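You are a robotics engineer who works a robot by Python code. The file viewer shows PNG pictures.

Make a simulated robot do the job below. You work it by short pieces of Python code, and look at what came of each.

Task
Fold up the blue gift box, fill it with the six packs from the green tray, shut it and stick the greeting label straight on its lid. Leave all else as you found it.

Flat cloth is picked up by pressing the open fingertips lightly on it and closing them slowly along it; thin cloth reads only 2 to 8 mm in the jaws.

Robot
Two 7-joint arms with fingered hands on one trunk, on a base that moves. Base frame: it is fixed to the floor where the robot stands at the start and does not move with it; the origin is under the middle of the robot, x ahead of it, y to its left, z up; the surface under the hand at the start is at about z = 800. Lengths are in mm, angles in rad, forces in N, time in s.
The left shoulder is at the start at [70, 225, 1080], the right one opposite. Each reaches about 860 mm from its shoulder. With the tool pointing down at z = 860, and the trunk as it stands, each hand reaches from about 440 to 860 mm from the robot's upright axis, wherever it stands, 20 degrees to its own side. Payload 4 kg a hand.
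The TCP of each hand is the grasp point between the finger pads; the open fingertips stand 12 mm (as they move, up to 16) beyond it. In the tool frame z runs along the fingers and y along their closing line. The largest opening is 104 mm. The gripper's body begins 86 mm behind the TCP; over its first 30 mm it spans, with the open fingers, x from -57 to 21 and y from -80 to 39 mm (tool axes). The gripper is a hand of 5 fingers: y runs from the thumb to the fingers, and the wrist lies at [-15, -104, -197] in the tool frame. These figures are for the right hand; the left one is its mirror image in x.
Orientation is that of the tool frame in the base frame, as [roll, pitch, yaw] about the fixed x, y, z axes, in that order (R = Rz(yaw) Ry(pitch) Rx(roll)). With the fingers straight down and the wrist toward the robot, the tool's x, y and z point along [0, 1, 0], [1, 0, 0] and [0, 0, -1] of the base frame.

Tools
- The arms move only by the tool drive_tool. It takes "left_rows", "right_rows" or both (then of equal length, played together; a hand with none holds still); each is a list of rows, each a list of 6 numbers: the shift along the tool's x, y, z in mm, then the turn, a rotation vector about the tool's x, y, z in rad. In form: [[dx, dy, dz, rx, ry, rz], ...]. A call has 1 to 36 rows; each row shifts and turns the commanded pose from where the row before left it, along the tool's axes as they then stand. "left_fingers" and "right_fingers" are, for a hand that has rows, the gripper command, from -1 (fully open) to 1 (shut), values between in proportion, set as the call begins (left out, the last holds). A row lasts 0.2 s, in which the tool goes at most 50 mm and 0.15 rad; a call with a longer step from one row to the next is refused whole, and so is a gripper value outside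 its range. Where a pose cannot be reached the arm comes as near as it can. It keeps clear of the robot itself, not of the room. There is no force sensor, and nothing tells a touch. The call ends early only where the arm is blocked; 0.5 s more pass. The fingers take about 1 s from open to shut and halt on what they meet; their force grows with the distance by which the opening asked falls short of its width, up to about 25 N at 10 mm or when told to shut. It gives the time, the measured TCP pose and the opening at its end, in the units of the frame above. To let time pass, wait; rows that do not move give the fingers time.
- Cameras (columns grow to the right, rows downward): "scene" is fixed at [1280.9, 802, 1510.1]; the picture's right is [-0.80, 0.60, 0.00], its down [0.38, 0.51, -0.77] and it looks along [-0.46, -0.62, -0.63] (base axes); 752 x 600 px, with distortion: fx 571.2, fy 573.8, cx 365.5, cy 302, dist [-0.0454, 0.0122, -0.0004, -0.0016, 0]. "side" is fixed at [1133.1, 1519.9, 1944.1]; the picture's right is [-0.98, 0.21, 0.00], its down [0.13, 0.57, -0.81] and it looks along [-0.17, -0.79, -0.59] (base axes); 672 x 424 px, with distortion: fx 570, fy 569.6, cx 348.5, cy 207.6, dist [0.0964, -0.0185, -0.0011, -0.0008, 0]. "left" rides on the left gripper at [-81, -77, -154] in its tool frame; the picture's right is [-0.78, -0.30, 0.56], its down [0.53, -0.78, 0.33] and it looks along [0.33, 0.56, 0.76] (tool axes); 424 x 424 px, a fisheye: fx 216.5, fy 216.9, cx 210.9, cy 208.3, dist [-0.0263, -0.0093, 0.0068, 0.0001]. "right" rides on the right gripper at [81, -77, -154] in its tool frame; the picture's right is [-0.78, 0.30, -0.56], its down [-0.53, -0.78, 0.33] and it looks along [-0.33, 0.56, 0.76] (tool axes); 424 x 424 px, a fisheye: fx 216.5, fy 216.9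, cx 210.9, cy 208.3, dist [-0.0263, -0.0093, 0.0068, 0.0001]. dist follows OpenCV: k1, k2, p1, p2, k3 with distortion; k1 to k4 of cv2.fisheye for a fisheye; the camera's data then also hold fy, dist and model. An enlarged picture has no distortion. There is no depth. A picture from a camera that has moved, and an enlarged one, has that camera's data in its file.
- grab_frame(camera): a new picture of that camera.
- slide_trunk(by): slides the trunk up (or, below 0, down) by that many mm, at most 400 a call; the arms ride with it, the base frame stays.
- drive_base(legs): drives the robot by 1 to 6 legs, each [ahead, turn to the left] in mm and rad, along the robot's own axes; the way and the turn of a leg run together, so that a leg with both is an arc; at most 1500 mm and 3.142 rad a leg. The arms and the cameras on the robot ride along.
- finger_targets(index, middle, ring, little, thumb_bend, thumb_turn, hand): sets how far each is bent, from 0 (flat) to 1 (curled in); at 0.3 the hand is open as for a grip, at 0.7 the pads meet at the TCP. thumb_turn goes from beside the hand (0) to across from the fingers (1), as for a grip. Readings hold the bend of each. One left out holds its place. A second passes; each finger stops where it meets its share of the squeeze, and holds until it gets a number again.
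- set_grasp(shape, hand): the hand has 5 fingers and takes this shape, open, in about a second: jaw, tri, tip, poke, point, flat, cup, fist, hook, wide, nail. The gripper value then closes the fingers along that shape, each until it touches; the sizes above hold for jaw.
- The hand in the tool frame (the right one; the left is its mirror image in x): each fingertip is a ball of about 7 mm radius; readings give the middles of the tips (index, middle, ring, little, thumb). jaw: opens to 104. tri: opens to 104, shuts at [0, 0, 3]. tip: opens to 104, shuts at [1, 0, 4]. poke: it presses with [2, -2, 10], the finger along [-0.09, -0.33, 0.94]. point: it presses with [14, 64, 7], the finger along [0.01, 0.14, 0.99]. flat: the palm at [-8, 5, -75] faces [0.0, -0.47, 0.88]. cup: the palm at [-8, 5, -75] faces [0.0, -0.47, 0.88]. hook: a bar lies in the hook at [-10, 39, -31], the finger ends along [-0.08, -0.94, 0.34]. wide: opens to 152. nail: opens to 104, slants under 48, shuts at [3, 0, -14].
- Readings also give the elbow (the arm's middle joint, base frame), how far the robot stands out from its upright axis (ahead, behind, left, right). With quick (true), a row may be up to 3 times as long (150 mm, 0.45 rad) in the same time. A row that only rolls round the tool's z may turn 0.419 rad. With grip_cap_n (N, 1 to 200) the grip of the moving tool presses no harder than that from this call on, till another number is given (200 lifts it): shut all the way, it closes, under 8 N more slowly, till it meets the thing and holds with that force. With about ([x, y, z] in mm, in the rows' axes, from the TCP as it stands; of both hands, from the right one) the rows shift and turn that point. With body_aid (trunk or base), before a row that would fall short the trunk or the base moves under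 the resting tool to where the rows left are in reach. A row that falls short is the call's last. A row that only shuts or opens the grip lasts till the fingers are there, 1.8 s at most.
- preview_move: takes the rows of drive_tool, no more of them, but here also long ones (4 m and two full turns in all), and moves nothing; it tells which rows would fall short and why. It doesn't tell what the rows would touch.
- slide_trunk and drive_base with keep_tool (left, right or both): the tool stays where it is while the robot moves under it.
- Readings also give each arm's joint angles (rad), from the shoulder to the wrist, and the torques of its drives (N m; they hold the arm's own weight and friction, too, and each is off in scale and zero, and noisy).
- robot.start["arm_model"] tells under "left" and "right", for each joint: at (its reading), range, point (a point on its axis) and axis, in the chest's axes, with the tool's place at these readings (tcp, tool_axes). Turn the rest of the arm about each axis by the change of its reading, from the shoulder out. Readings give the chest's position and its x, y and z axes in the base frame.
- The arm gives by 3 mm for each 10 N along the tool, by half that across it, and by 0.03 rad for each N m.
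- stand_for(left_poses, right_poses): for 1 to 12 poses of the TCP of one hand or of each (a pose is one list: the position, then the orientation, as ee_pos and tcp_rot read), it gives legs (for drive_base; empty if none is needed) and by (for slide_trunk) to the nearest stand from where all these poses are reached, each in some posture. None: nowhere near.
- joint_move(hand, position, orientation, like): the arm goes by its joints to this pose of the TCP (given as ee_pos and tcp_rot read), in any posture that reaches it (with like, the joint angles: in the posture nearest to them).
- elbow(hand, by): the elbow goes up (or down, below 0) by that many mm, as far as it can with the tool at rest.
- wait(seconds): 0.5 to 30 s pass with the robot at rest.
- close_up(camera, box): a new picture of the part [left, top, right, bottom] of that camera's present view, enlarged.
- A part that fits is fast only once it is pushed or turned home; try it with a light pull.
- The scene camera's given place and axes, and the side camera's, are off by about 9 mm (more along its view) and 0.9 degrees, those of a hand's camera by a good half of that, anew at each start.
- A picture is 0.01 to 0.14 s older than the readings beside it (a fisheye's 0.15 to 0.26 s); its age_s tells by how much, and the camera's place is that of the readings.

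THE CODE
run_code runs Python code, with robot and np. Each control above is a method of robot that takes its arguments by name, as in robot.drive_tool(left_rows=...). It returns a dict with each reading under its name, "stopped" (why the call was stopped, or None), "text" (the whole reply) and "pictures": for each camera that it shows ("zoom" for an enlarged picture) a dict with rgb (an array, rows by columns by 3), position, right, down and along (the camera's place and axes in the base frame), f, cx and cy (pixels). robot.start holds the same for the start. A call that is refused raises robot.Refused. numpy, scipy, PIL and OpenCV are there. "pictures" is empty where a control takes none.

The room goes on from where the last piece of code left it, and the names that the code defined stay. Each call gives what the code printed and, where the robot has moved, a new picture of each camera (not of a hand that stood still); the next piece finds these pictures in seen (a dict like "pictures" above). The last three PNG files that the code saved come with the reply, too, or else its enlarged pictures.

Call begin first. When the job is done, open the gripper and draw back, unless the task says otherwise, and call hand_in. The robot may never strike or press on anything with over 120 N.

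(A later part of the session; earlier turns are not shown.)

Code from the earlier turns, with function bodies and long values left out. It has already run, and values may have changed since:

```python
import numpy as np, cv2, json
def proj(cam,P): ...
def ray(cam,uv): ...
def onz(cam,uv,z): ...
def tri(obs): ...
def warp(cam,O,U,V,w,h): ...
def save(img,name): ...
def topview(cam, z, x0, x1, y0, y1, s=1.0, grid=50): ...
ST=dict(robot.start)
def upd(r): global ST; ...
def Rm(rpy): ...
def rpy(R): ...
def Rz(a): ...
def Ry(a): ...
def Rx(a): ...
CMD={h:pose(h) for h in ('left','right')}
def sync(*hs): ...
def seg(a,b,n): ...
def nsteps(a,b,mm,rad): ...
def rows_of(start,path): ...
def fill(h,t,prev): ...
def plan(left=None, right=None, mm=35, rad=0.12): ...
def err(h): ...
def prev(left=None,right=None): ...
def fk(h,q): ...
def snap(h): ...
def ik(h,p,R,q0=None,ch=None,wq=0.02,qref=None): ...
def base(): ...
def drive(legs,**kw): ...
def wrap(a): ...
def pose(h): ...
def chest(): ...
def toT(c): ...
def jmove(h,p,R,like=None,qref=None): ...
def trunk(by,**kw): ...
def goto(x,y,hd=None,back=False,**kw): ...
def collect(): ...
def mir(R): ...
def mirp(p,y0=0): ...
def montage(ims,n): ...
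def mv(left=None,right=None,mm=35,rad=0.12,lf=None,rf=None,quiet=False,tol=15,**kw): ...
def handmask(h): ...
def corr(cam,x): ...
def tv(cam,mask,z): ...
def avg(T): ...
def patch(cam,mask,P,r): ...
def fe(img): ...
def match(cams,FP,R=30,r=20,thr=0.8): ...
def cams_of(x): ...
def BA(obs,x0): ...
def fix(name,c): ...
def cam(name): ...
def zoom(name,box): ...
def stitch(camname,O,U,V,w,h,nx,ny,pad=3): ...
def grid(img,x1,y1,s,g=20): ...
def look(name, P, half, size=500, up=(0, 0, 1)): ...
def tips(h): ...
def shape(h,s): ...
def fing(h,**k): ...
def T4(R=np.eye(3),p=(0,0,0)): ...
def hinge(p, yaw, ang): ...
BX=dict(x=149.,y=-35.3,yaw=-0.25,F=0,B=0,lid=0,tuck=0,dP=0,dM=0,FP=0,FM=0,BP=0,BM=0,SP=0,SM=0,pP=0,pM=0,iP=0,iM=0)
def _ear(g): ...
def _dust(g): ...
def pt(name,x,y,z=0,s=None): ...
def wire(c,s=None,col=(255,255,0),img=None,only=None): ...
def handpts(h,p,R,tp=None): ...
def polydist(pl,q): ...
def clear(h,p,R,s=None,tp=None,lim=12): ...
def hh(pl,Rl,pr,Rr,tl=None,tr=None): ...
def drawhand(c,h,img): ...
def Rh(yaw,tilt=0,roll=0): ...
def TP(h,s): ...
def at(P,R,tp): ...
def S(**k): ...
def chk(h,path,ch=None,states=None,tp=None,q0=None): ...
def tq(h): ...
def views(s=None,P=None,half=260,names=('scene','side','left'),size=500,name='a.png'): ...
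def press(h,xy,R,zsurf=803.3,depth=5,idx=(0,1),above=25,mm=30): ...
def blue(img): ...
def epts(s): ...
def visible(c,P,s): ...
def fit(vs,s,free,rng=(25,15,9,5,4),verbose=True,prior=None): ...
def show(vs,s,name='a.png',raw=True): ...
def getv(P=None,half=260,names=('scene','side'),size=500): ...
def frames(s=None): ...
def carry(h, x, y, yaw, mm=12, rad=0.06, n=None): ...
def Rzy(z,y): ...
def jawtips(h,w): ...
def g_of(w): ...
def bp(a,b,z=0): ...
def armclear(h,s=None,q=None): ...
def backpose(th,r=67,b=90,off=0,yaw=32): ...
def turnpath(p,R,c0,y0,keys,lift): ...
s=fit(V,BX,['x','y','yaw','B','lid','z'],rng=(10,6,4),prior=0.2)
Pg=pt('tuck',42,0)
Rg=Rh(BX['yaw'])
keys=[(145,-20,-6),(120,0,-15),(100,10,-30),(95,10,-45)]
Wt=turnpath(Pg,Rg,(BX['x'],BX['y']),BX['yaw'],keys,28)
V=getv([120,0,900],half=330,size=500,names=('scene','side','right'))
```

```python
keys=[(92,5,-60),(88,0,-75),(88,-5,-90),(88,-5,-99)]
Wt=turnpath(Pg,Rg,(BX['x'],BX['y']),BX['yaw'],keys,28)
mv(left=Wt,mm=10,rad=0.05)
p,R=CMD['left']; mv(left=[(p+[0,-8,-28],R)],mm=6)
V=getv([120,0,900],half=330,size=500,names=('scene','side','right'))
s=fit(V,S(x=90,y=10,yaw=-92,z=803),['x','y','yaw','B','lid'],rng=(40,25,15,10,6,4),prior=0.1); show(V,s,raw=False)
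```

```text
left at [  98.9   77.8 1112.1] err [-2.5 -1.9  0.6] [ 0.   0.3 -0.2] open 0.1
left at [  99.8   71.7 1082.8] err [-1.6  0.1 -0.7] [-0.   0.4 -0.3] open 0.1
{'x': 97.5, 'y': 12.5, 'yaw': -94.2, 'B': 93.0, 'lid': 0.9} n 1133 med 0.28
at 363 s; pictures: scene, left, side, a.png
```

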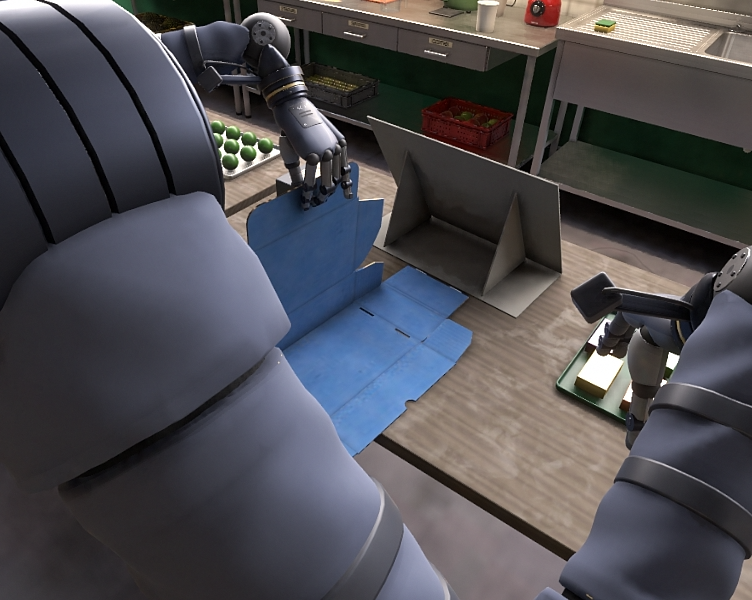

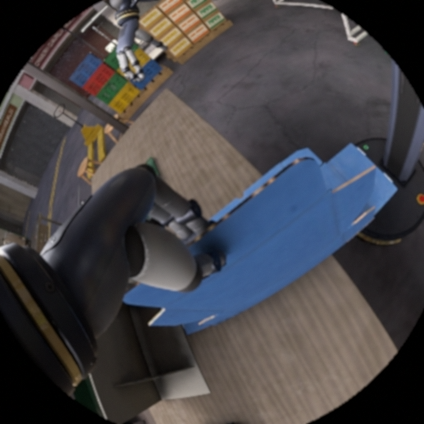

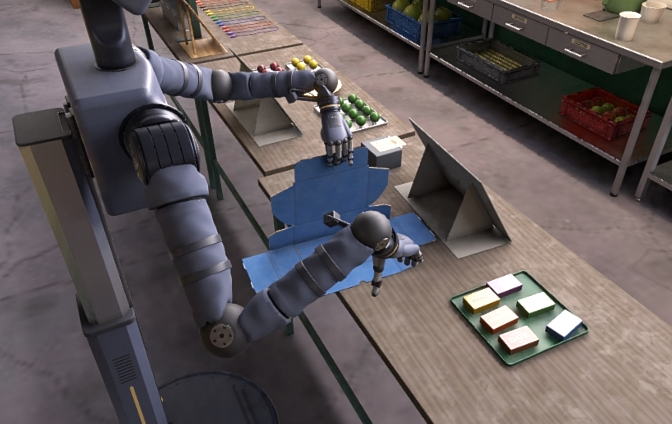

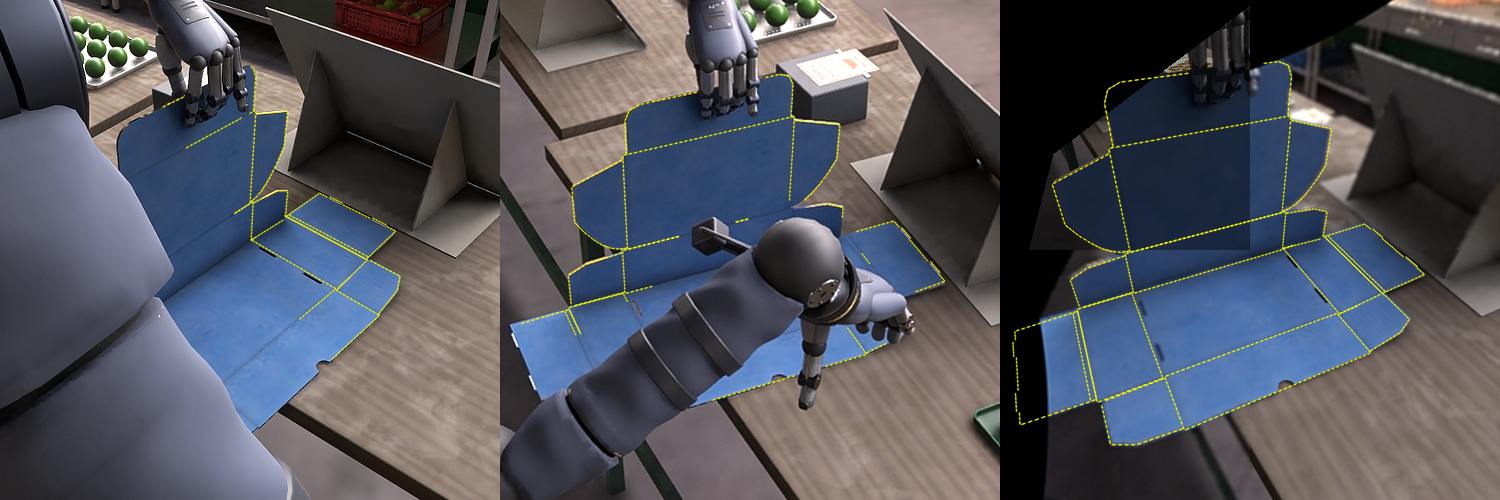

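```python
BX.update(s)
mv(left=[(None,None)],lf=g_of(60)); p,R=CMD['left']
mv(left=[(p+[0,0,80],R),([60,330,1160],Rh(-40)),([30,400,1100],Rh(-35))])
V=getv([120,0,900],half=330,size=500,names=('scene','side','right'))
s=fit(V,BX,['x','y','yaw','B','lid'],rng=(15,10,6,4),prior=0.1); BX.update(s)
Pg=pt('tuck',42,0); Rg=Rh(BX['yaw']+180); print(Pg)
keys=[(92,10,-105),(92,10,-120),(95,5,-135),(105,0,-150),(115,-5,-165),(125,-10,-180)]
Wt=turnpath(Pg,Rg,(BX['x'],BX['y']),BX['yaw'],keys,28)
chk('right',[(Pg+[0,0,80],Rg),(Pg,Rg)]+Wt,q0=np.array(ST['right_joint angles']),tp=jawtips('right',40))
mv(right=[([30,-300,1170],Rh(45)),(Pg+[0,0,80],Rg)],rf=g_of(60))
```

```text
left at [  99.8   71.8 1083.2] err [-1.6  0.2 -0.3] [ 0.2  0.3 -0.3] open 59.7
left at [  28.   399.9 1101.9] err [-2.  -0.1  1.9] [-0.1  0.  -0.2] open 59.7
{'x': 98.2, 'y': 9.4, 'yaw': -93.0, 'B': 93.2, 'lid': -0.0} n 1169 med 0.27
[ 101.7   75.5 1082.1]
0 p [ 102.   75. 1162.] q [1.06, 0.07, -0.89, 1.3, 1.21, -1.41, -0.56] e 0 0 elb [ -79. -252. 1255.] {}
1 p [ 102.   75. 1082.] q [0.94, 0.07, -0.93, 1.23, 1.16, -1.29, -0.67] e 0 0 elb [ -99. -251. 1222.] {}
2 p [ 109.   74. 1110.] q [0.97, 0.11, -0.95, 1.34, 1.07, -1.26, -0.38] e 0 0 elb [ -94. -264. 1230.] {}
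3 p [ 125.   67. 1110.] q [0.97, 0.13, -0.98, 1.39, 0.91, -1.22, -0.07] e 0 0 elb [ -95. -271. 1229.] {'tuck': 'f2:-2'}
4 p [ 142.   52. 1110.] q [0.96, 0.14, -0.98, 1.43, 0.73, -1.24, 0.21] e 0 0 elb [ -98. -275. 1226.] {'tuck': 'f0:-6'}
5 p [ 162.   33. 1110.] q [0.95, 0.14, -0.97, 1.42, 0.57, -1.3, 0.46] e 0 0 elb [ -98. -273. 1225.] {'tuck': 'f0:6'}
6 p [ 179.   12. 1110.] q [0.95, 0.12, -0.96, 1.41, 0.43, -1.38, 0.68] e 0 0 elb [ -98. -268. 1224.] {}
7 p [ 191.  -10. 1110.] q [0.96, 0.1, -0.95, 1.37, 0.31, -1.49, 0.9] e 0 0 elb [ -97. -262. 1225.] {}
right at [ 102.3   74.4 1161.3] err [ 0.7 -1.1 -0.8] [-0.2 -0.3 -0.1] open 59.7
at 373 s; pictures: scene, right, left, side, 585_zoom.png, 586_zoom.png, 587_zoom.png
```

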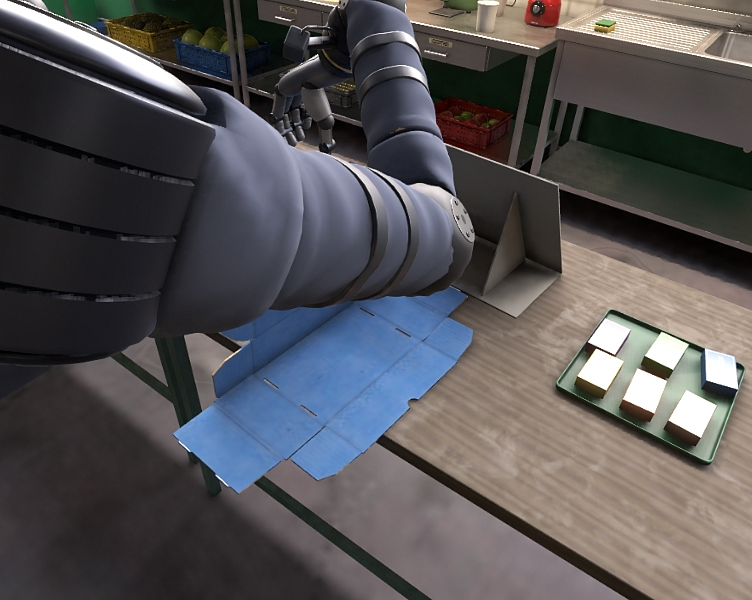

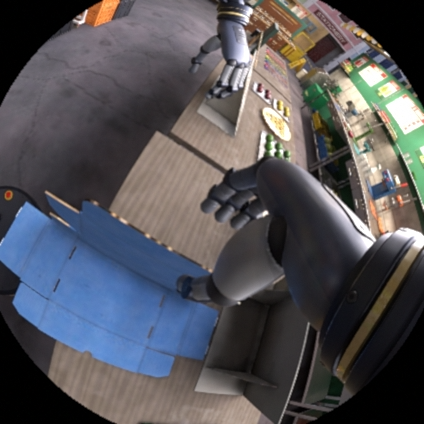

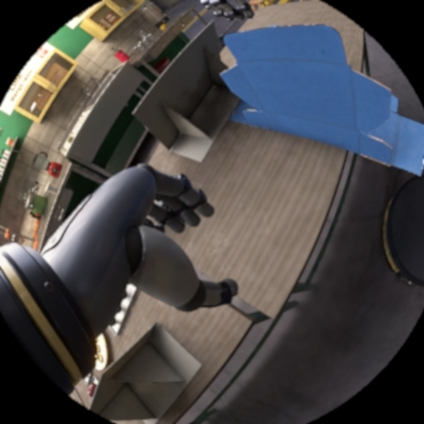

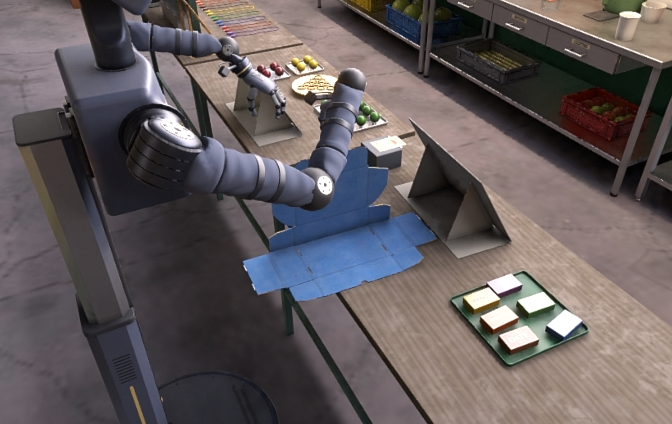

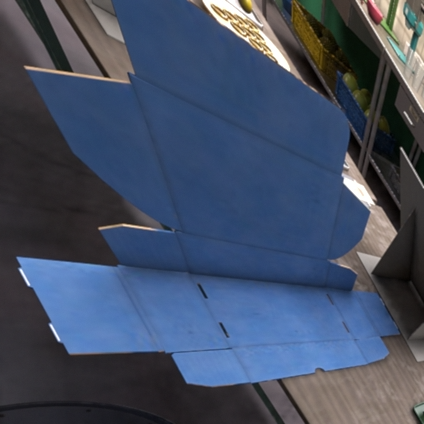

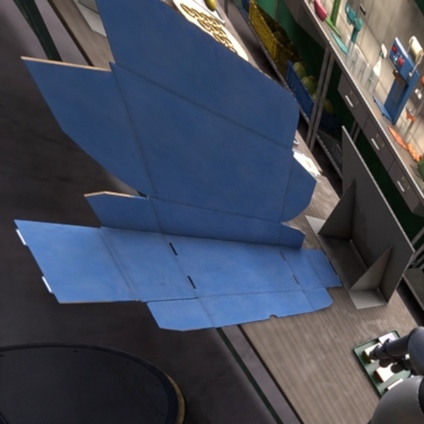

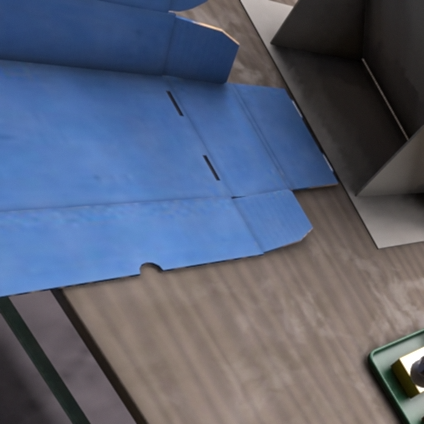

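```python
mv(right=[(Pg,Rg)],mm=20); mv(right=[(None,None)],rf=1,grip_cap_n=25); print(ST['right_fingertips'])
mv(right=[(Pg+[-10,0,28],Rg)],mm=8)
keys=[(85,10,-105),(85,10,-120),(92,5,-135),(105,0,-150),(115,-5,-165)]
Wt=turnpath(Pg,Rg,(BX['x'],BX['y']),BX['yaw'],keys,28)
mv(right=Wt,mm=10,rad=0.05)
V=getv([120,0,900],half=330,size=500,names=('scene','side','left'))
s=fit(V,S(x=128,y=0,yaw=-168,z=830,pitch=-5),['x','y','yaw','B','lid','z','pitch'],rng=(40,25,15,10,6,4),prior=0.1); show(V,s,raw=False)
```

```text
right at [ 101.5   74.6 1082.6] err [-0.1 -0.9  0.5] [-0.2 -0.3 -0.2] open 59.7
right at [ 101.7   75.1 1082.7] err [ 0.  -0.4  0.6] [-0.1 -0.3 -0.2] open 0.0
[[7.3, 1.9, 3.7], [-10.8, 1.5, 3.2], [-27.1, 1.0, 0.9], [-42.3, 0.9, -12.3], [1.0, -10.4, 3.1]]
right at [  93.    76.7 1110.2] err [1.3 1.3 0.1] [-0.2 -0.4 -0.2] open 0.0
right at [ 178.3   12.1 1111.1] err [-0.5  0.   1. ] [ 0.1 -0.1  0.1] open 0.0
{'x': 105.3, 'y': -4.3, 'yaw': -170.0, 'B': 83.7, 'lid': -1.5, 'z': 833.5, 'pitch': -10.0} n 1130 med 0.58
at 384 s; pictures: scene, right, side, a.png
```

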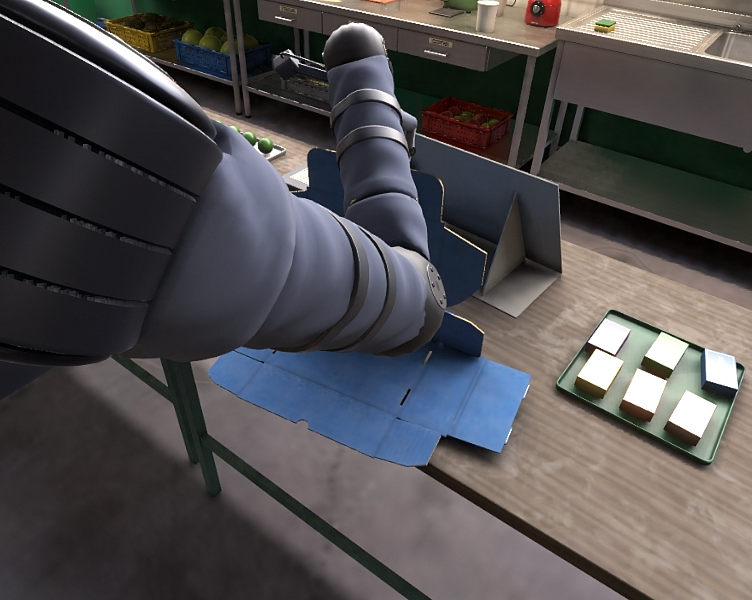

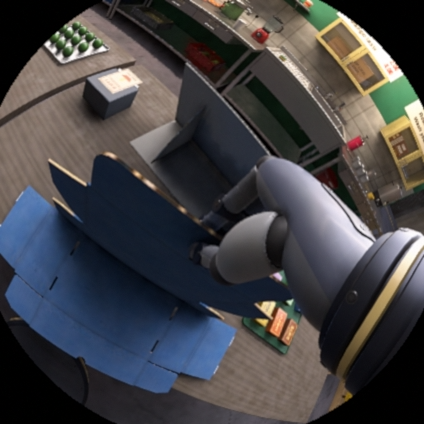

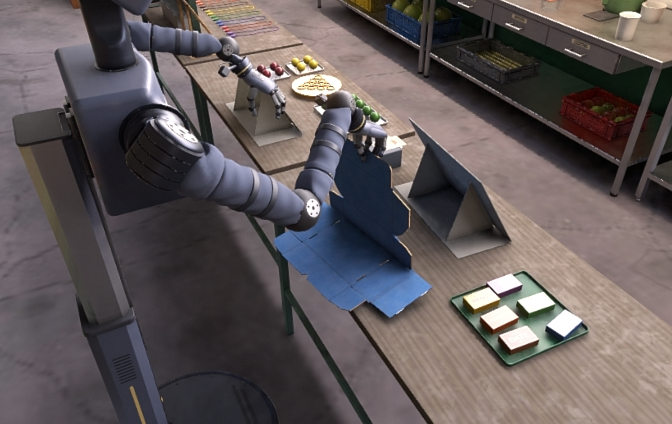

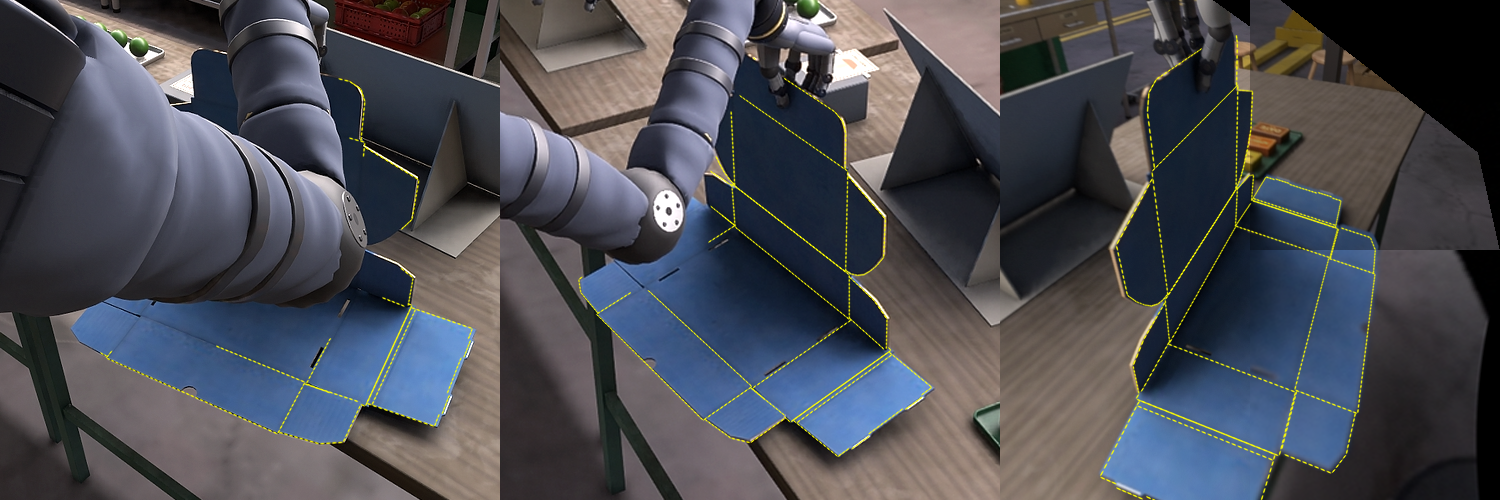

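```python
p,R=CMD['right']
Wt=turnpath(p,R,(105,-4),-170,[(110,-15,-180)],0); mv(right=Wt,mm=8,rad=0.04)
p,R=CMD['right']; mv(right=[(p+[5,0,-28],R)],mm=6)
mv(right=[(None,None)],rf=g_of(60)); p,R=CMD['right']
mv(right=[(p+[0,0,80],R),([60,-300,1160],Rh(25)),([30,-400,1100],Rh(35))])
V=getv([120,0,900],half=330,size=500,names=('scene','side','left','right'))
s=fit(V,S(x=112,y=-15,yaw=-180,z=803,pitch=0),['x','y','yaw','B','lid','F','SP','SM','FP','FM'],rng=(25,15,10,6,4),prior=0.1); show(V,s,raw=False)
```

```text
right at [ 185.7  -12.5 1110.3] err [ 0.2 -0.6  0.2] [ 0.  -0.1 -0. ] open 0.0
right at [ 190.7  -12.4 1084.1] err [ 0.2 -0.4  2. ] [ 0.1 -0.   0.1] open 0.0
right at [ 190.5  -10.9 1081.7] err [-0.1  1.1 -0.4] [-0.1  0.   0.1] open 59.6
right at [  29.4 -398.7 1100.8] err [-0.6  1.3  0.8] [ 0.2 -0.3 -0.3] open 59.7
{'x': 108.3, 'y': -15.5, 'yaw': -178.5, 'B': 91.7, 'lid': -1.0, 'F': 0.1, 'SP': 2.0, 'SM': 1.2, 'FP': 8.4, 'FM': 1.3} n 1471 med 0.37
at 393 s; pictures: scene, right, side, a.png
```

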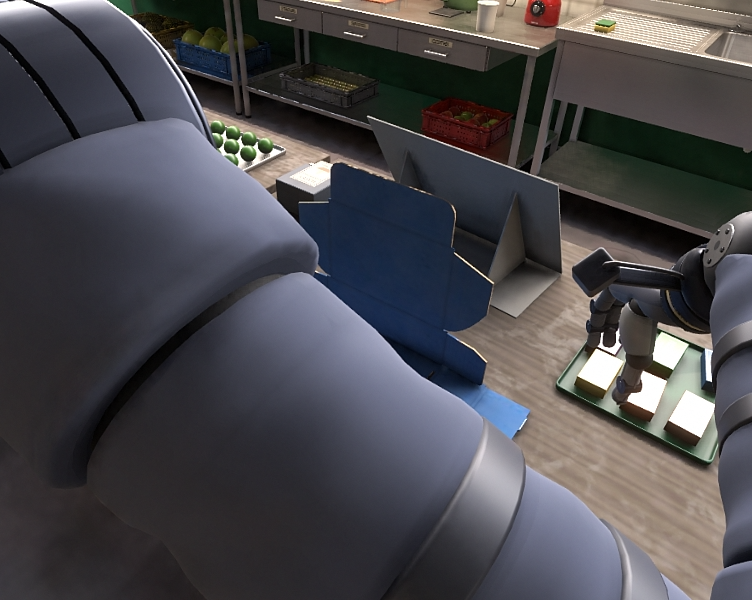

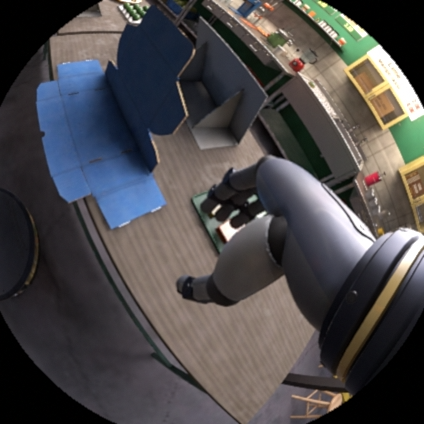

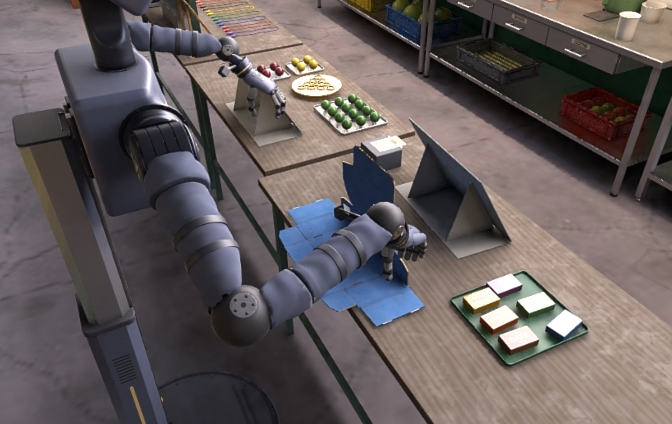

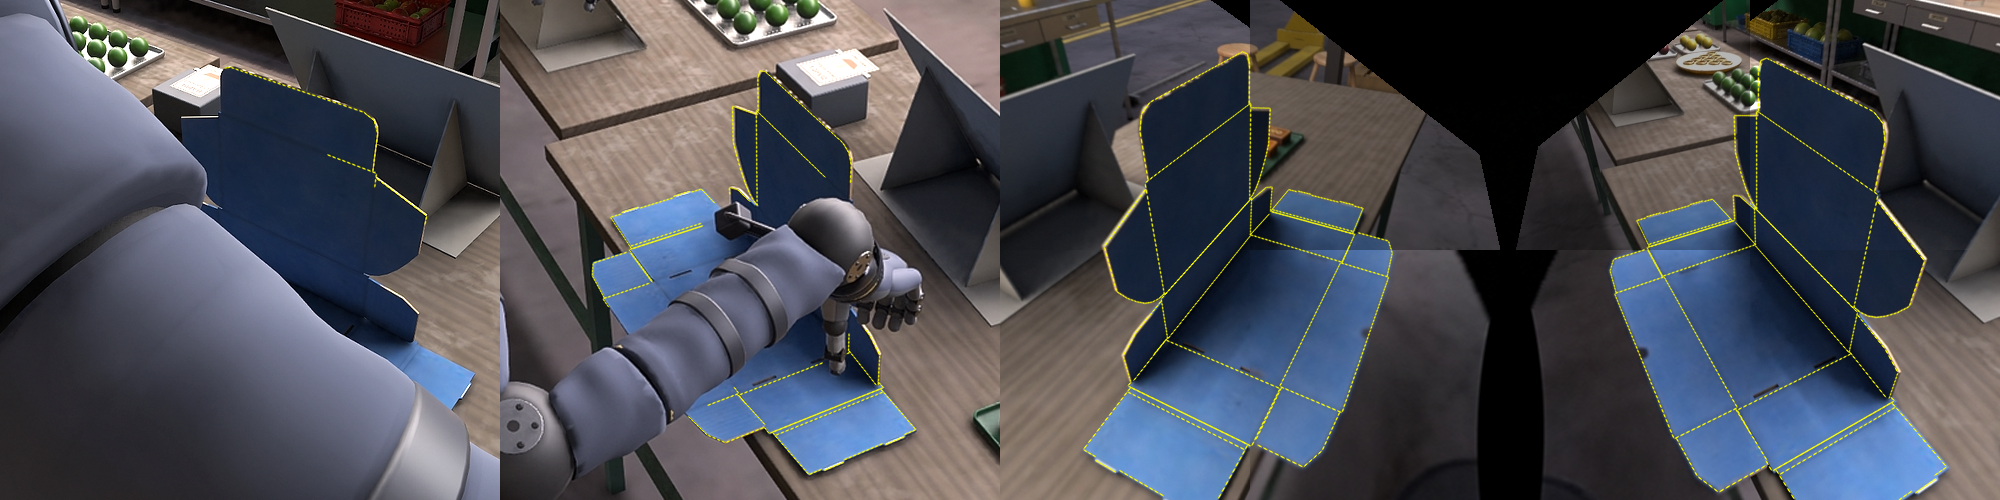

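```python
BX.update(s); BX['z']=803.
drive([[-35,0]]); trunk(-170); trunk(-125,keep_tool='both'); sync(); print(chest()[0],pose('left')[0],pose('right')[0])
shape('left','jaw'); shape('right','flat'); tpR=np.array(ST['right_fingertips'])
def frontpose(th,r=63,b=-35,off=0,yaw=25):
    R=Rh(yaw+BX['yaw']+180,np.interp(th,[0,25,45,90,135],[55,45,40,32,18]))
    n=frames(S(F=th))['F'][:3,2]; d=(tpR@R.T)@n; k=d.argmax()
    return at(pt('F',r,b,-8.5-off,S(F=th)),R,tpR[1:3].mean(0))[0]-n*(d[k]-d[1:3].mean()),R
Rl=Rh(-85,-1,3); P,_=at(bp(-10,-30,8.5),Rl,TP('left','jaw')[:2].mean(0))
chk('left',[(P,Rl)]*2,None,[S(F=t) for t in (90,135)],TP('left','jaw'))
ths=[0,20,45,70,90,110,135]
chk('right',[frontpose(t) for t in ths],None,[S(F=t) for t in ths],tpR); print(hh(P,Rl,*frontpose(135),TP('left','jaw'),tpR))
```

```text
base [-483.  -22.] 0.4 odo [1424.7, 397.6, -2.879] out [547.0, 270.0, 614.0, 599.0]
[-479.8  -21.1 1113.6] [ -6.3 400.1 932.5] [  -4.7 -399.1  931.6]
0 p [110.  73. 815.] q [0.92, 0.4, -0.74, 1.33, 1.3, -1.43, -0.9] e 0 0 elb [-157.  321.  938.] {'base': 'f1:-0', 'SM': 'th:2', 'table': 'f1:4'}
1 p [110.  73. 815.] q [0.92, 0.4, -0.74, 1.33, 1.3, -1.43, -0.9] e 0 0 elb [-157.  321.  938.] {'base': 'f1:-0', 'SM': 'th:2', 'table': 'f1:4'}
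0 p [-84.  17. 704.] q [-0.42, 0.07, -0.55, 1.79, 0.29, 0.24, -0.44] e 0 0 elb [-528. -260.  806.] {'F': 'f1:-0'}
1 p [-94.  11. 734.] q [-0.52, -0.01, -0.49, 2.01, 0.06, -0.08, -0.31] e 0 0 elb [-558. -234.  819.] {'F': 'f1:0'}
2 p [-91.   7. 767.] q [-0.46, 0.03, -0.56, 2.18, -0.28, -0.42, 0.06] e 0 0 elb [-539. -247.  810.] {'F': 'f1:-0'}
3 p [-75.   6. 790.] q [-0.18, 0.23, -0.75, 2.25, -0.43, -0.76, 0.46] e 0 0 elb [-453. -308.  792.] {'F': 'f2:-0'}
4 p [-58.   4. 801.] q [0.01, 0.3, -0.83, 2.25, -0.35, -0.95, 0.55] e 0 0 elb [-391. -328.  794.] {'F': 'f2:-0'}
5 p [-41.   2. 808.] q [0.22, 0.34, -0.9, 2.24, -0.19, -1.16, 0.62] e 0 0 elb [-327. -339.  807.] {'F': 'f2:0'}
6 p [-23.  -1. 808.] q [0.41, 0.35, -0.94, 2.18, 0.01, -1.31, 0.66] e 0 0 elb [-271. -342.  829.] {'F': 'f1:0'}
(26, np.str_('f0'), np.str_('f2'))
at 401 s; pictures: scene, right, left, side
```

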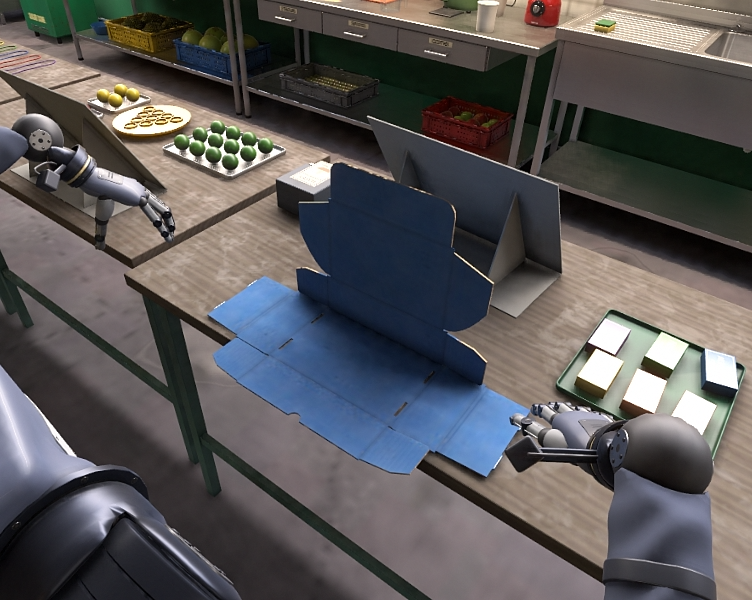

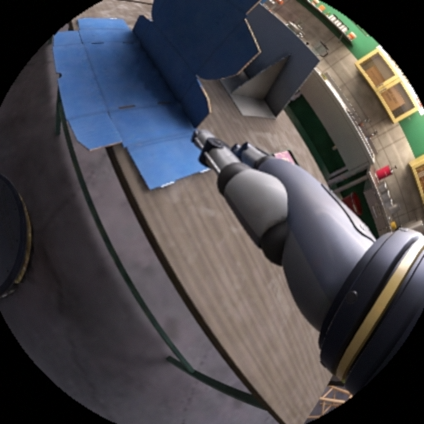

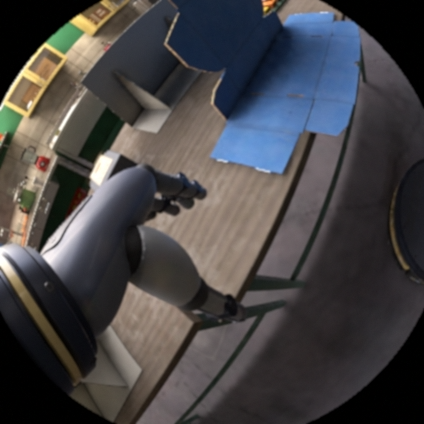

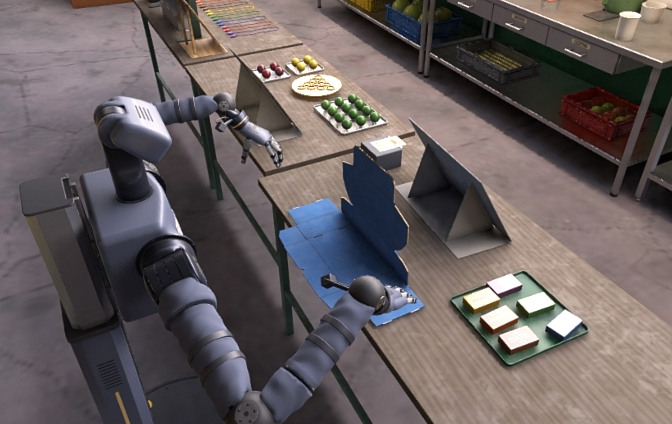

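```python
def frontpose(th,r=62,b=-35,off=0,yaw=25):
    R=Rh(yaw+BX['yaw']+180,np.interp(th,[0,25,45,90,135],[40,40,38,32,18]))
    n=frames(S(F=th))['F'][:3,2]; d=(tpR@R.T)@n; k=d.argmax()
    return at(pt('F',r,b,-8.5-off,S(F=th)),R,tpR[1:3].mean(0))[0]-n*(d[k]-d[1:3].mean()),R
mv(left=[([70,220,900],Rh(-70)),(P+[0,0,50],Rl)],quiet=True); press('left',bp(-10,-30)[:2],Rl,depth=7,above=15)
p0,R0=frontpose(0,off=12)
W=[at([-30,-280,880],Rh(25,25),tpR[1]),at([-60,-230,775],Rh(25,36),tpR[1]),(p0+[-25,-20,0],R0),(p0,R0)]
chk('right',plan(right=W,mm=100,rad=0.4)['right'],q0=np.array(ST['right_joint angles']))
```

```text
left at [110.7  72.3 813.8] err [ 0.7 -0.3  5.9] [-0.6 -0.4  0. ] open 95.6
[[110.   14.6 809.8]
 [127.2  14.  811.3]
 [143.3  16.2 813.9]
 [157.4  19.4 835. ]
 [105.8 132.2 813.1]]
0 p [ -58. -352.  878.] q [-0.2, 0.77, 0.48, 2.27, 1.21, -1.32, -0.24] e 0 0 elb [-437. -484.  884.] {}
1 p [-111. -305.  825.] q [-0.66, 0.54, 0.49, 2.44, 1.09, -0.84, -0.38] e 0 0 elb [-565. -424.  881.] {}
2 p [-121. -278.  765.] q [-0.86, 0.81, 0.18, 2.33, 0.67, -0.22, -0.02] e 0 0 elb [-567. -487.  950.] {}
3 p [-130. -250.  705.] q [-0.78, 0.71, -0.06, 2.14, 0.48, 0.03, -0.02] e 0 0 elb [-570. -462.  920.] {}
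4 p [-129. -171.  705.] q [-0.69, 0.48, -0.2, 2.18, 0.33, -0.1, -0.11] e 0 0 elb [-581. -395.  872.] {}
5 p [-128.  -92.  706.] q [-0.64, 0.25, -0.34, 2.16, 0.15, -0.16, -0.16] e 0 0 elb [-585. -323.  842.] {'F': 'f1:10'}
6 p [-127.  -13.  707.] q [-0.61, 0.03, -0.46, 2.07, -0.0, -0.16, -0.23] e 0 0 elb [-584. -250.  831.] {'F': 'f1:8'}
7 p [-102.    7.  707.] q [-0.53, -0.02, -0.48, 2.01, -0.06, -0.21, -0.19] e 0 0 elb [-560. -230.  818.] {'F': 'f2:1'}
at 408 s; pictures: scene, right, left, side
```

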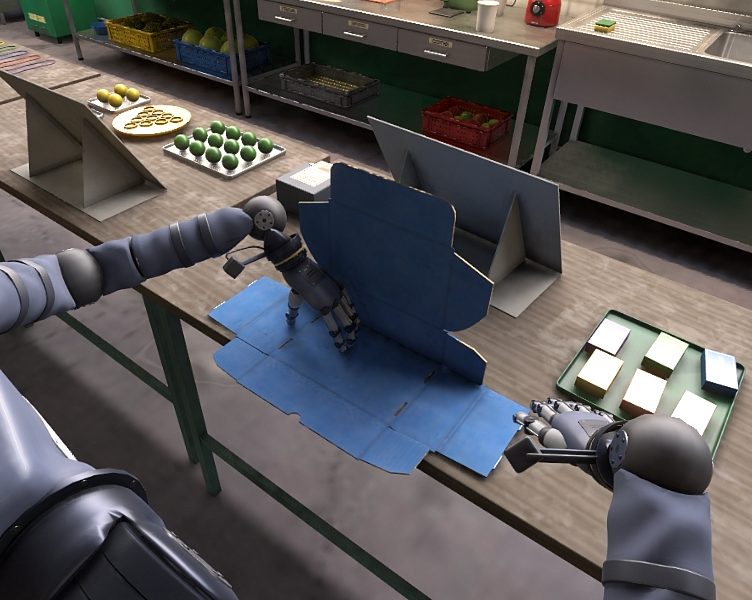

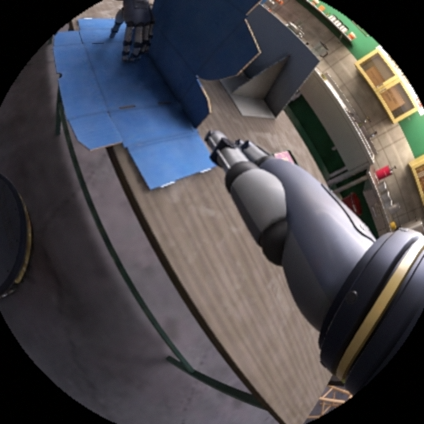

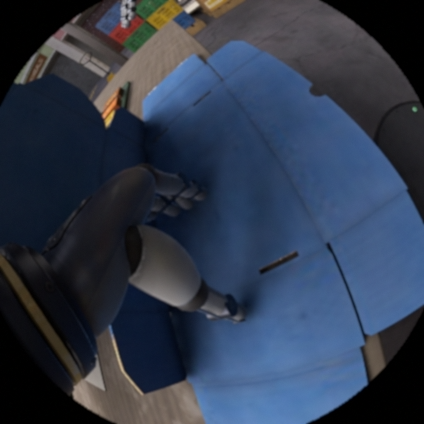

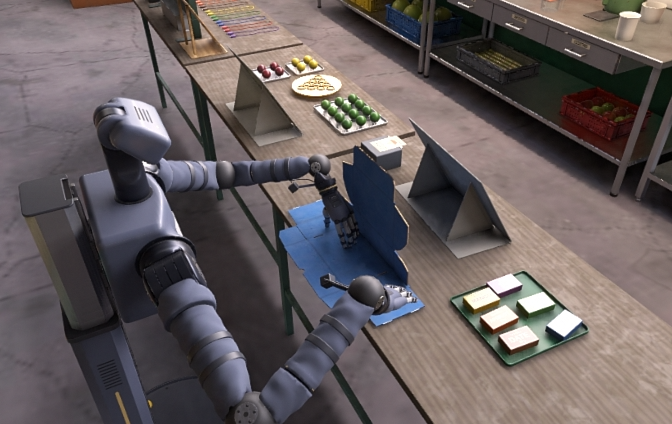

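```python
W=[at([-25,-340,850],Rh(28,18),tpR[1]),at([-40,-330,775],Rh(25,25),tpR[1]),at([-72,-230,768],Rh(25,28),tpR[1]),at([-72,0,772],Rh(25,33),tpR[1]),frontpose(0,off=15)]
chk('right',plan(right=W,mm=120,rad=0.4)['right'],q0=np.array(ST['right_joint angles']))
mv(right=W); print(ST['right_joint angles'])
mv(right=[frontpose(t,r) for t,r in ((0,60),(10,61),(20,62),(32,63),(45,64),(58,64),(70,64))],mm=8)
V=getv([90,-15,880],half=250,size=500,names=('scene','side','left'))
s=fit(V,S(F=68),['x','y','yaw','B','F','SP','SM','FP','FM','pitch'],rng=(25,15,10,6,4),prior=0.1); show(V,s,raw=False)
```

```text
0 p [ -57. -386.  868.] q [-0.18, 0.79, 0.51, 2.16, 1.27, -1.39, -0.35] e 0 0 elb [-431. -488.  888.] {}
1 p [-110. -372.  805.] q [-0.52, 0.51, 0.65, 2.26, 1.28, -1.13, -0.6] e 0 0 elb [-536. -419.  860.] {}
2 p [-121. -355.  720.] q [-0.67, 0.41, 0.47, 2.11, 1.39, -0.75, -0.94] e 0 0 elb [-581. -386.  867.] {}
3 p [-151. -254.  708.] q [-0.85, 0.7, 0.01, 2.25, 0.49, -0.17, -0.01] e 0 0 elb [-583. -461.  931.] {}
4 p [-148. -138.  707.] q [-0.7, 0.36, -0.26, 2.28, 0.11, -0.33, -0.02] e 0 0 elb [-595. -358.  862.] {}
5 p [-146.  -22.  705.] q [-0.66, 0.03, -0.48, 2.16, -0.2, -0.33, -0.06] e 0 0 elb [-597. -248.  839.] {}
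6 p [-102.    7.  704.] q [-0.53, -0.02, -0.47, 2.0, -0.05, -0.2, -0.2] e 0 0 elb [-560. -230.  818.] {'F': 'f2:4'}
right at [-101.8    7.1  702.6] err [ 0.1 -0.1 -1.6] [-0.2  0.   0.2] open 0.0
[-0.543, -0.04, -0.459, 2.002, 0.054, -0.19, -0.328]
right at [-75.6   5.3 792. ] err [0.3 0.2 0.1] [ 0.  -0.4  0.1] open 0.0
{'x': 112.6, 'y': -16.2, 'yaw': -178.1, 'B': 90.5, 'F': 73.3, 'SP': 2.0, 'SM': 1.6, 'FP': 7.5, 'FM': 0.7, 'pitch': -1.4} n 1285 med 0.1
at 419 s; pictures: scene, right, left, side, a.png
```

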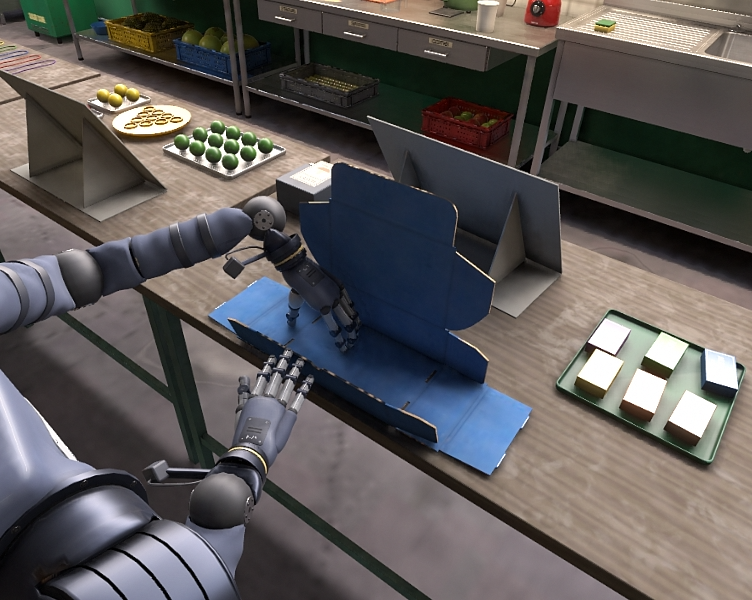

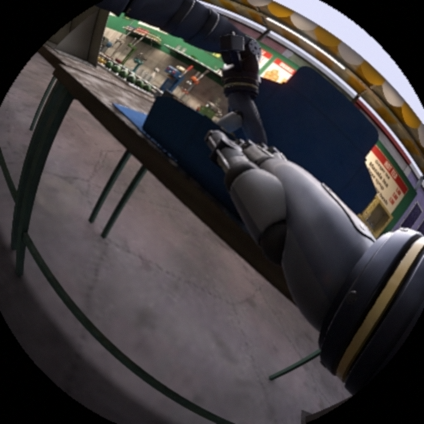

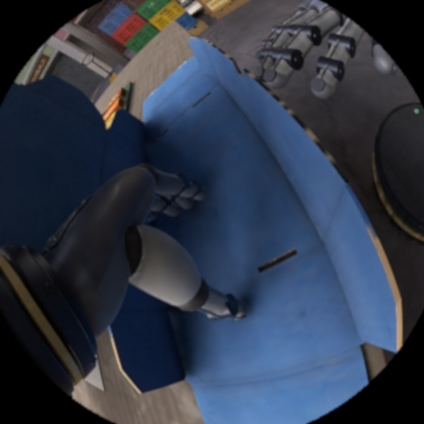

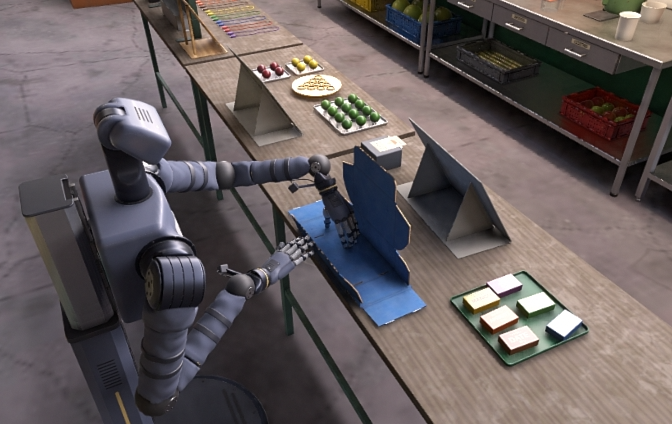

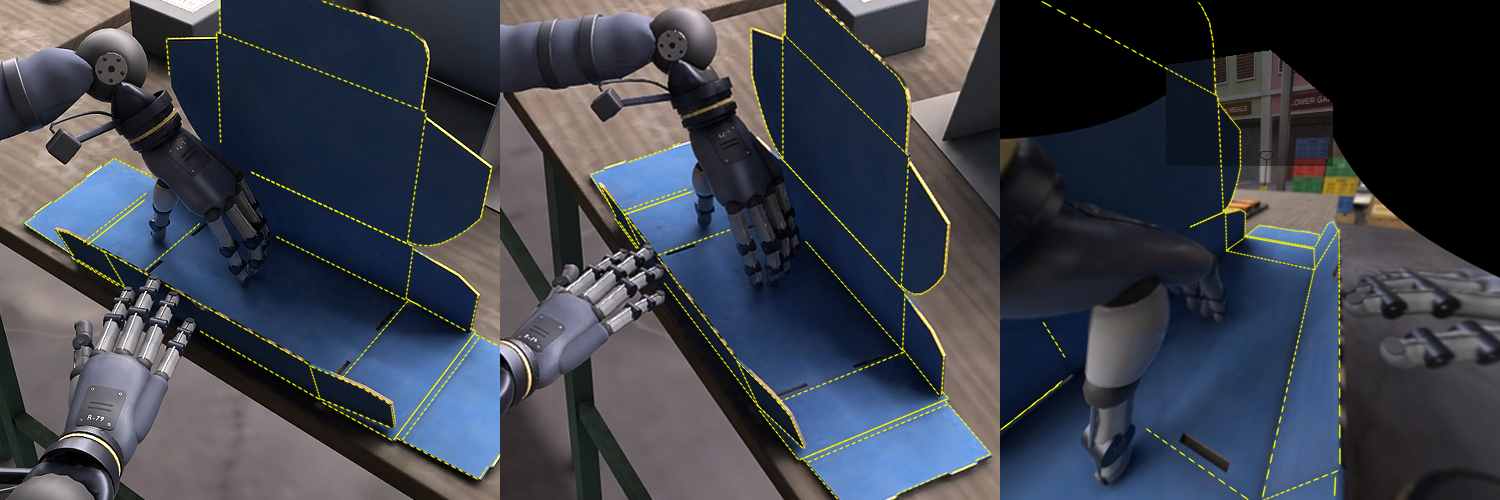

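```python
BX.update(x=112,y=-16,yaw=-178.1)
mv(right=[frontpose(t,r) for t,r in ((80,63),(90,62),(100,61),(110,61),(120,60),(130,60))],mm=8)
V1=getv([90,-15,860],half=220,size=500,names=('scene','side','left'))
s=fit(V1,S(F=126),['x','y','yaw','B','F','SP','SM','FP','FM','pitch'],rng=(20,12,8,6,4),prior=0.1); show(V1,s,'b.png',raw=False)
robot.wait(seconds=2)
mv(right=[frontpose(t,60) for t in (120,110,100,90,80,70)],mm=8)
V=getv([90,-15,860],half=220,size=500,names=('scene','side','left'))
s=fit(V,dict(s,F=87),['x','y','yaw','B','F','SP','SM','FP','FM','pitch'],rng=(20,12,8,6,4),prior=0.1); show(V,s,raw=False)
```

```text
right at [-26.1   0.2 810.8] err [-1.9  1.8  4.1] [ 0.1 -0.8  0.2] open 0.0
{'x': 114.2, 'y': -15.0, 'yaw': -178.2, 'B': 90.5, 'F': 128.1, 'SP': 1.1, 'SM': 1.4, 'FP': -2.1, 'FM': -2.5, 'pitch': -1.4} n 1011 med 0.19
right at [-73.1   3.2 787. ] err [-2.  -0.2 -1.2] [-0.   0.2 -0.1] open 0.0
{'x': 113.9, 'y': -16.0, 'yaw': -178.1, 'B': 91.0, 'F': 97.1, 'SP': 2.0, 'SM': 1.4, 'FP': 1.9, 'FM': -0.6, 'pitch': -0.9} n 1163 med 0.18
at 435 s; pictures: scene, right, left, side, b.png, a.png
```

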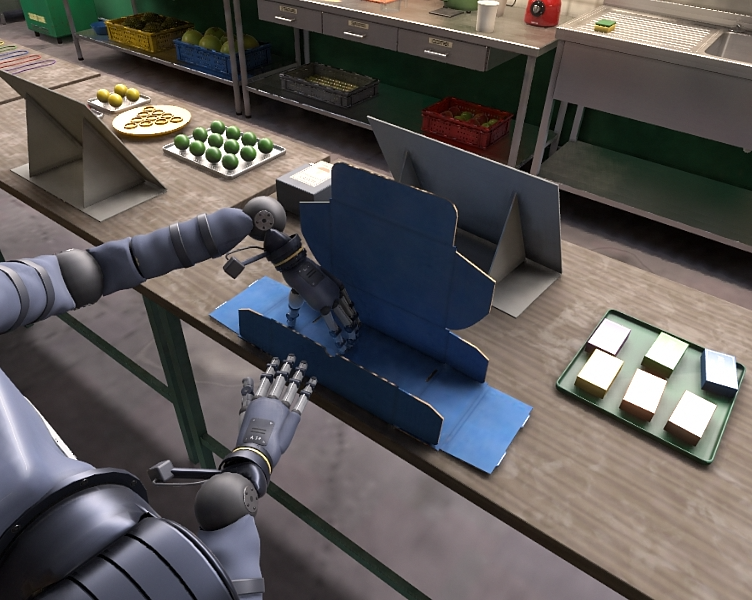

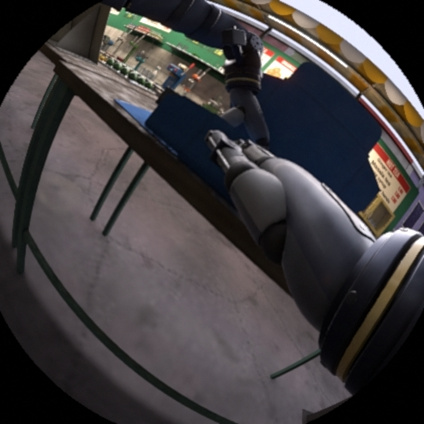

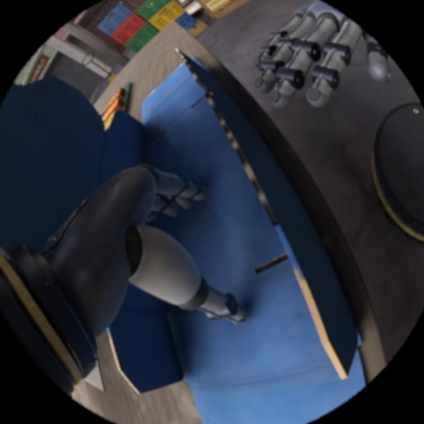

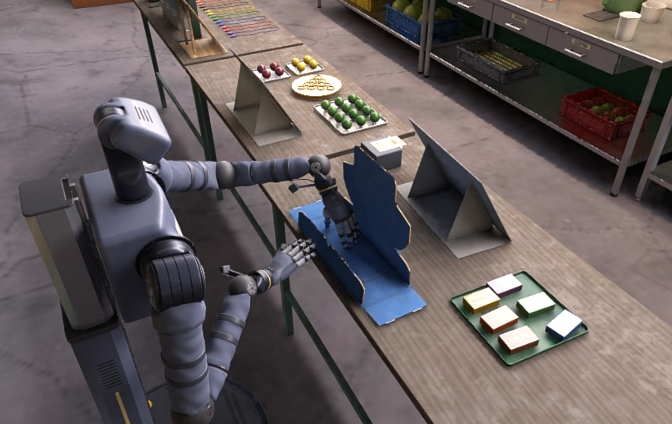

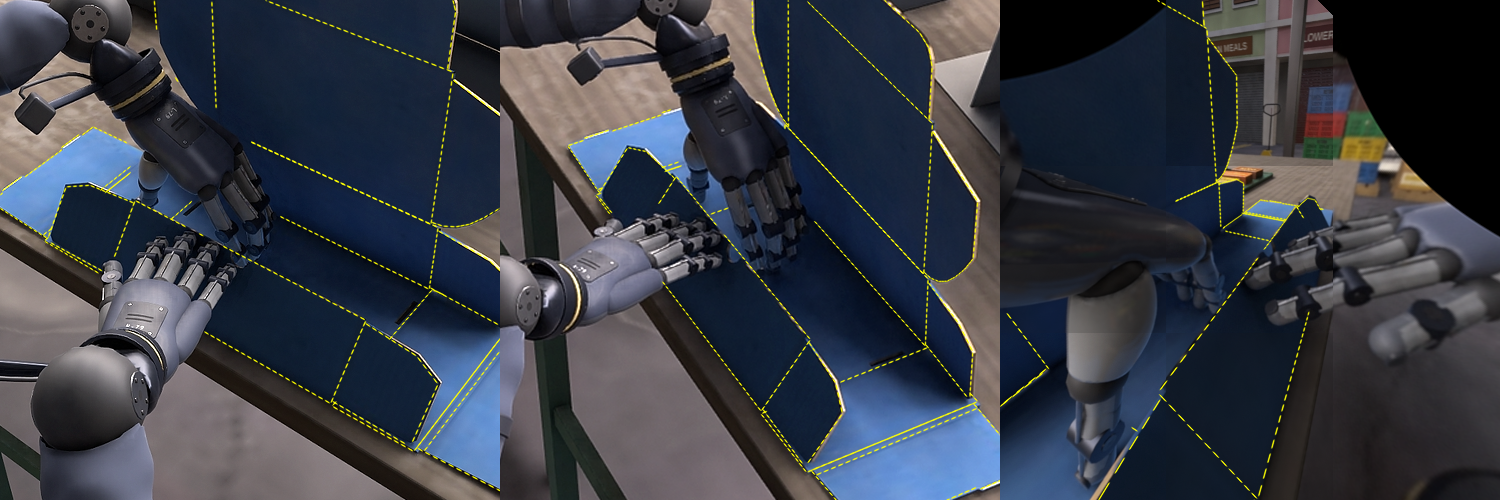

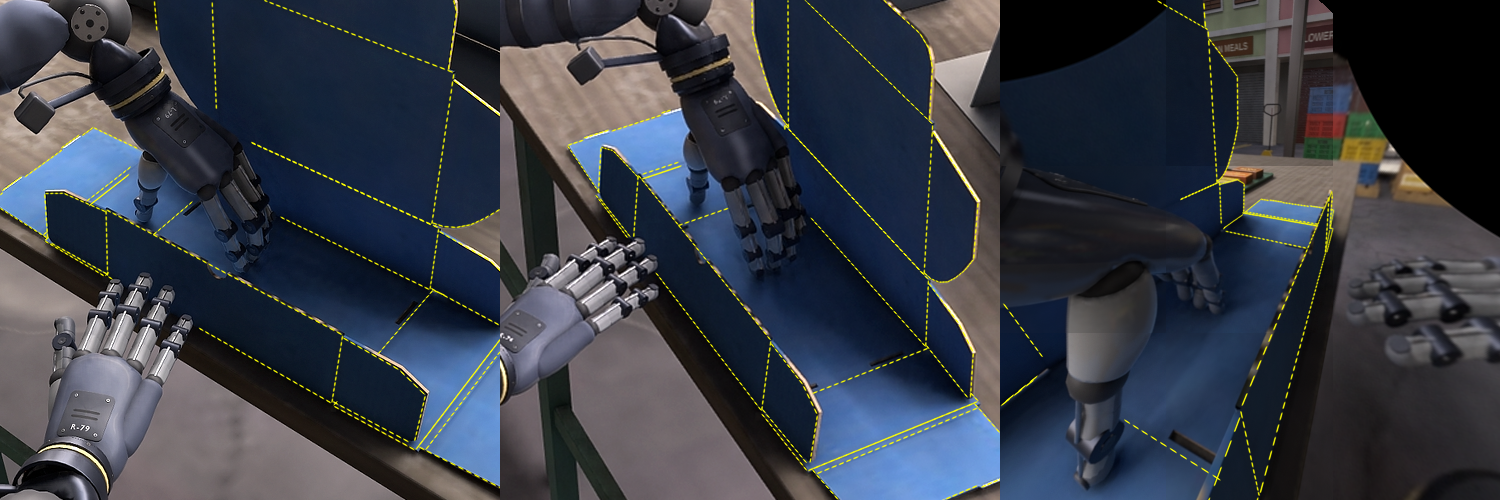

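```python
BX.update(s); BX['pitch']=0; BX['F']=96.5
p,R=CMD['right']; mv(right=[at([-40,-200,870],Rh(45,10),tpR[1]),at([60,-230,890],Rh(60,0),tpR[1])],quiet=True)
a=look('left',pt('F',35,-140),65,500); b=look('right',pt('F',35,140),65,500); c=look('right',pt('B',35,-140),65,500)
show([a,b,c],BX)
```

```text
at 442 s; pictures: scene, right, side, a.png
```

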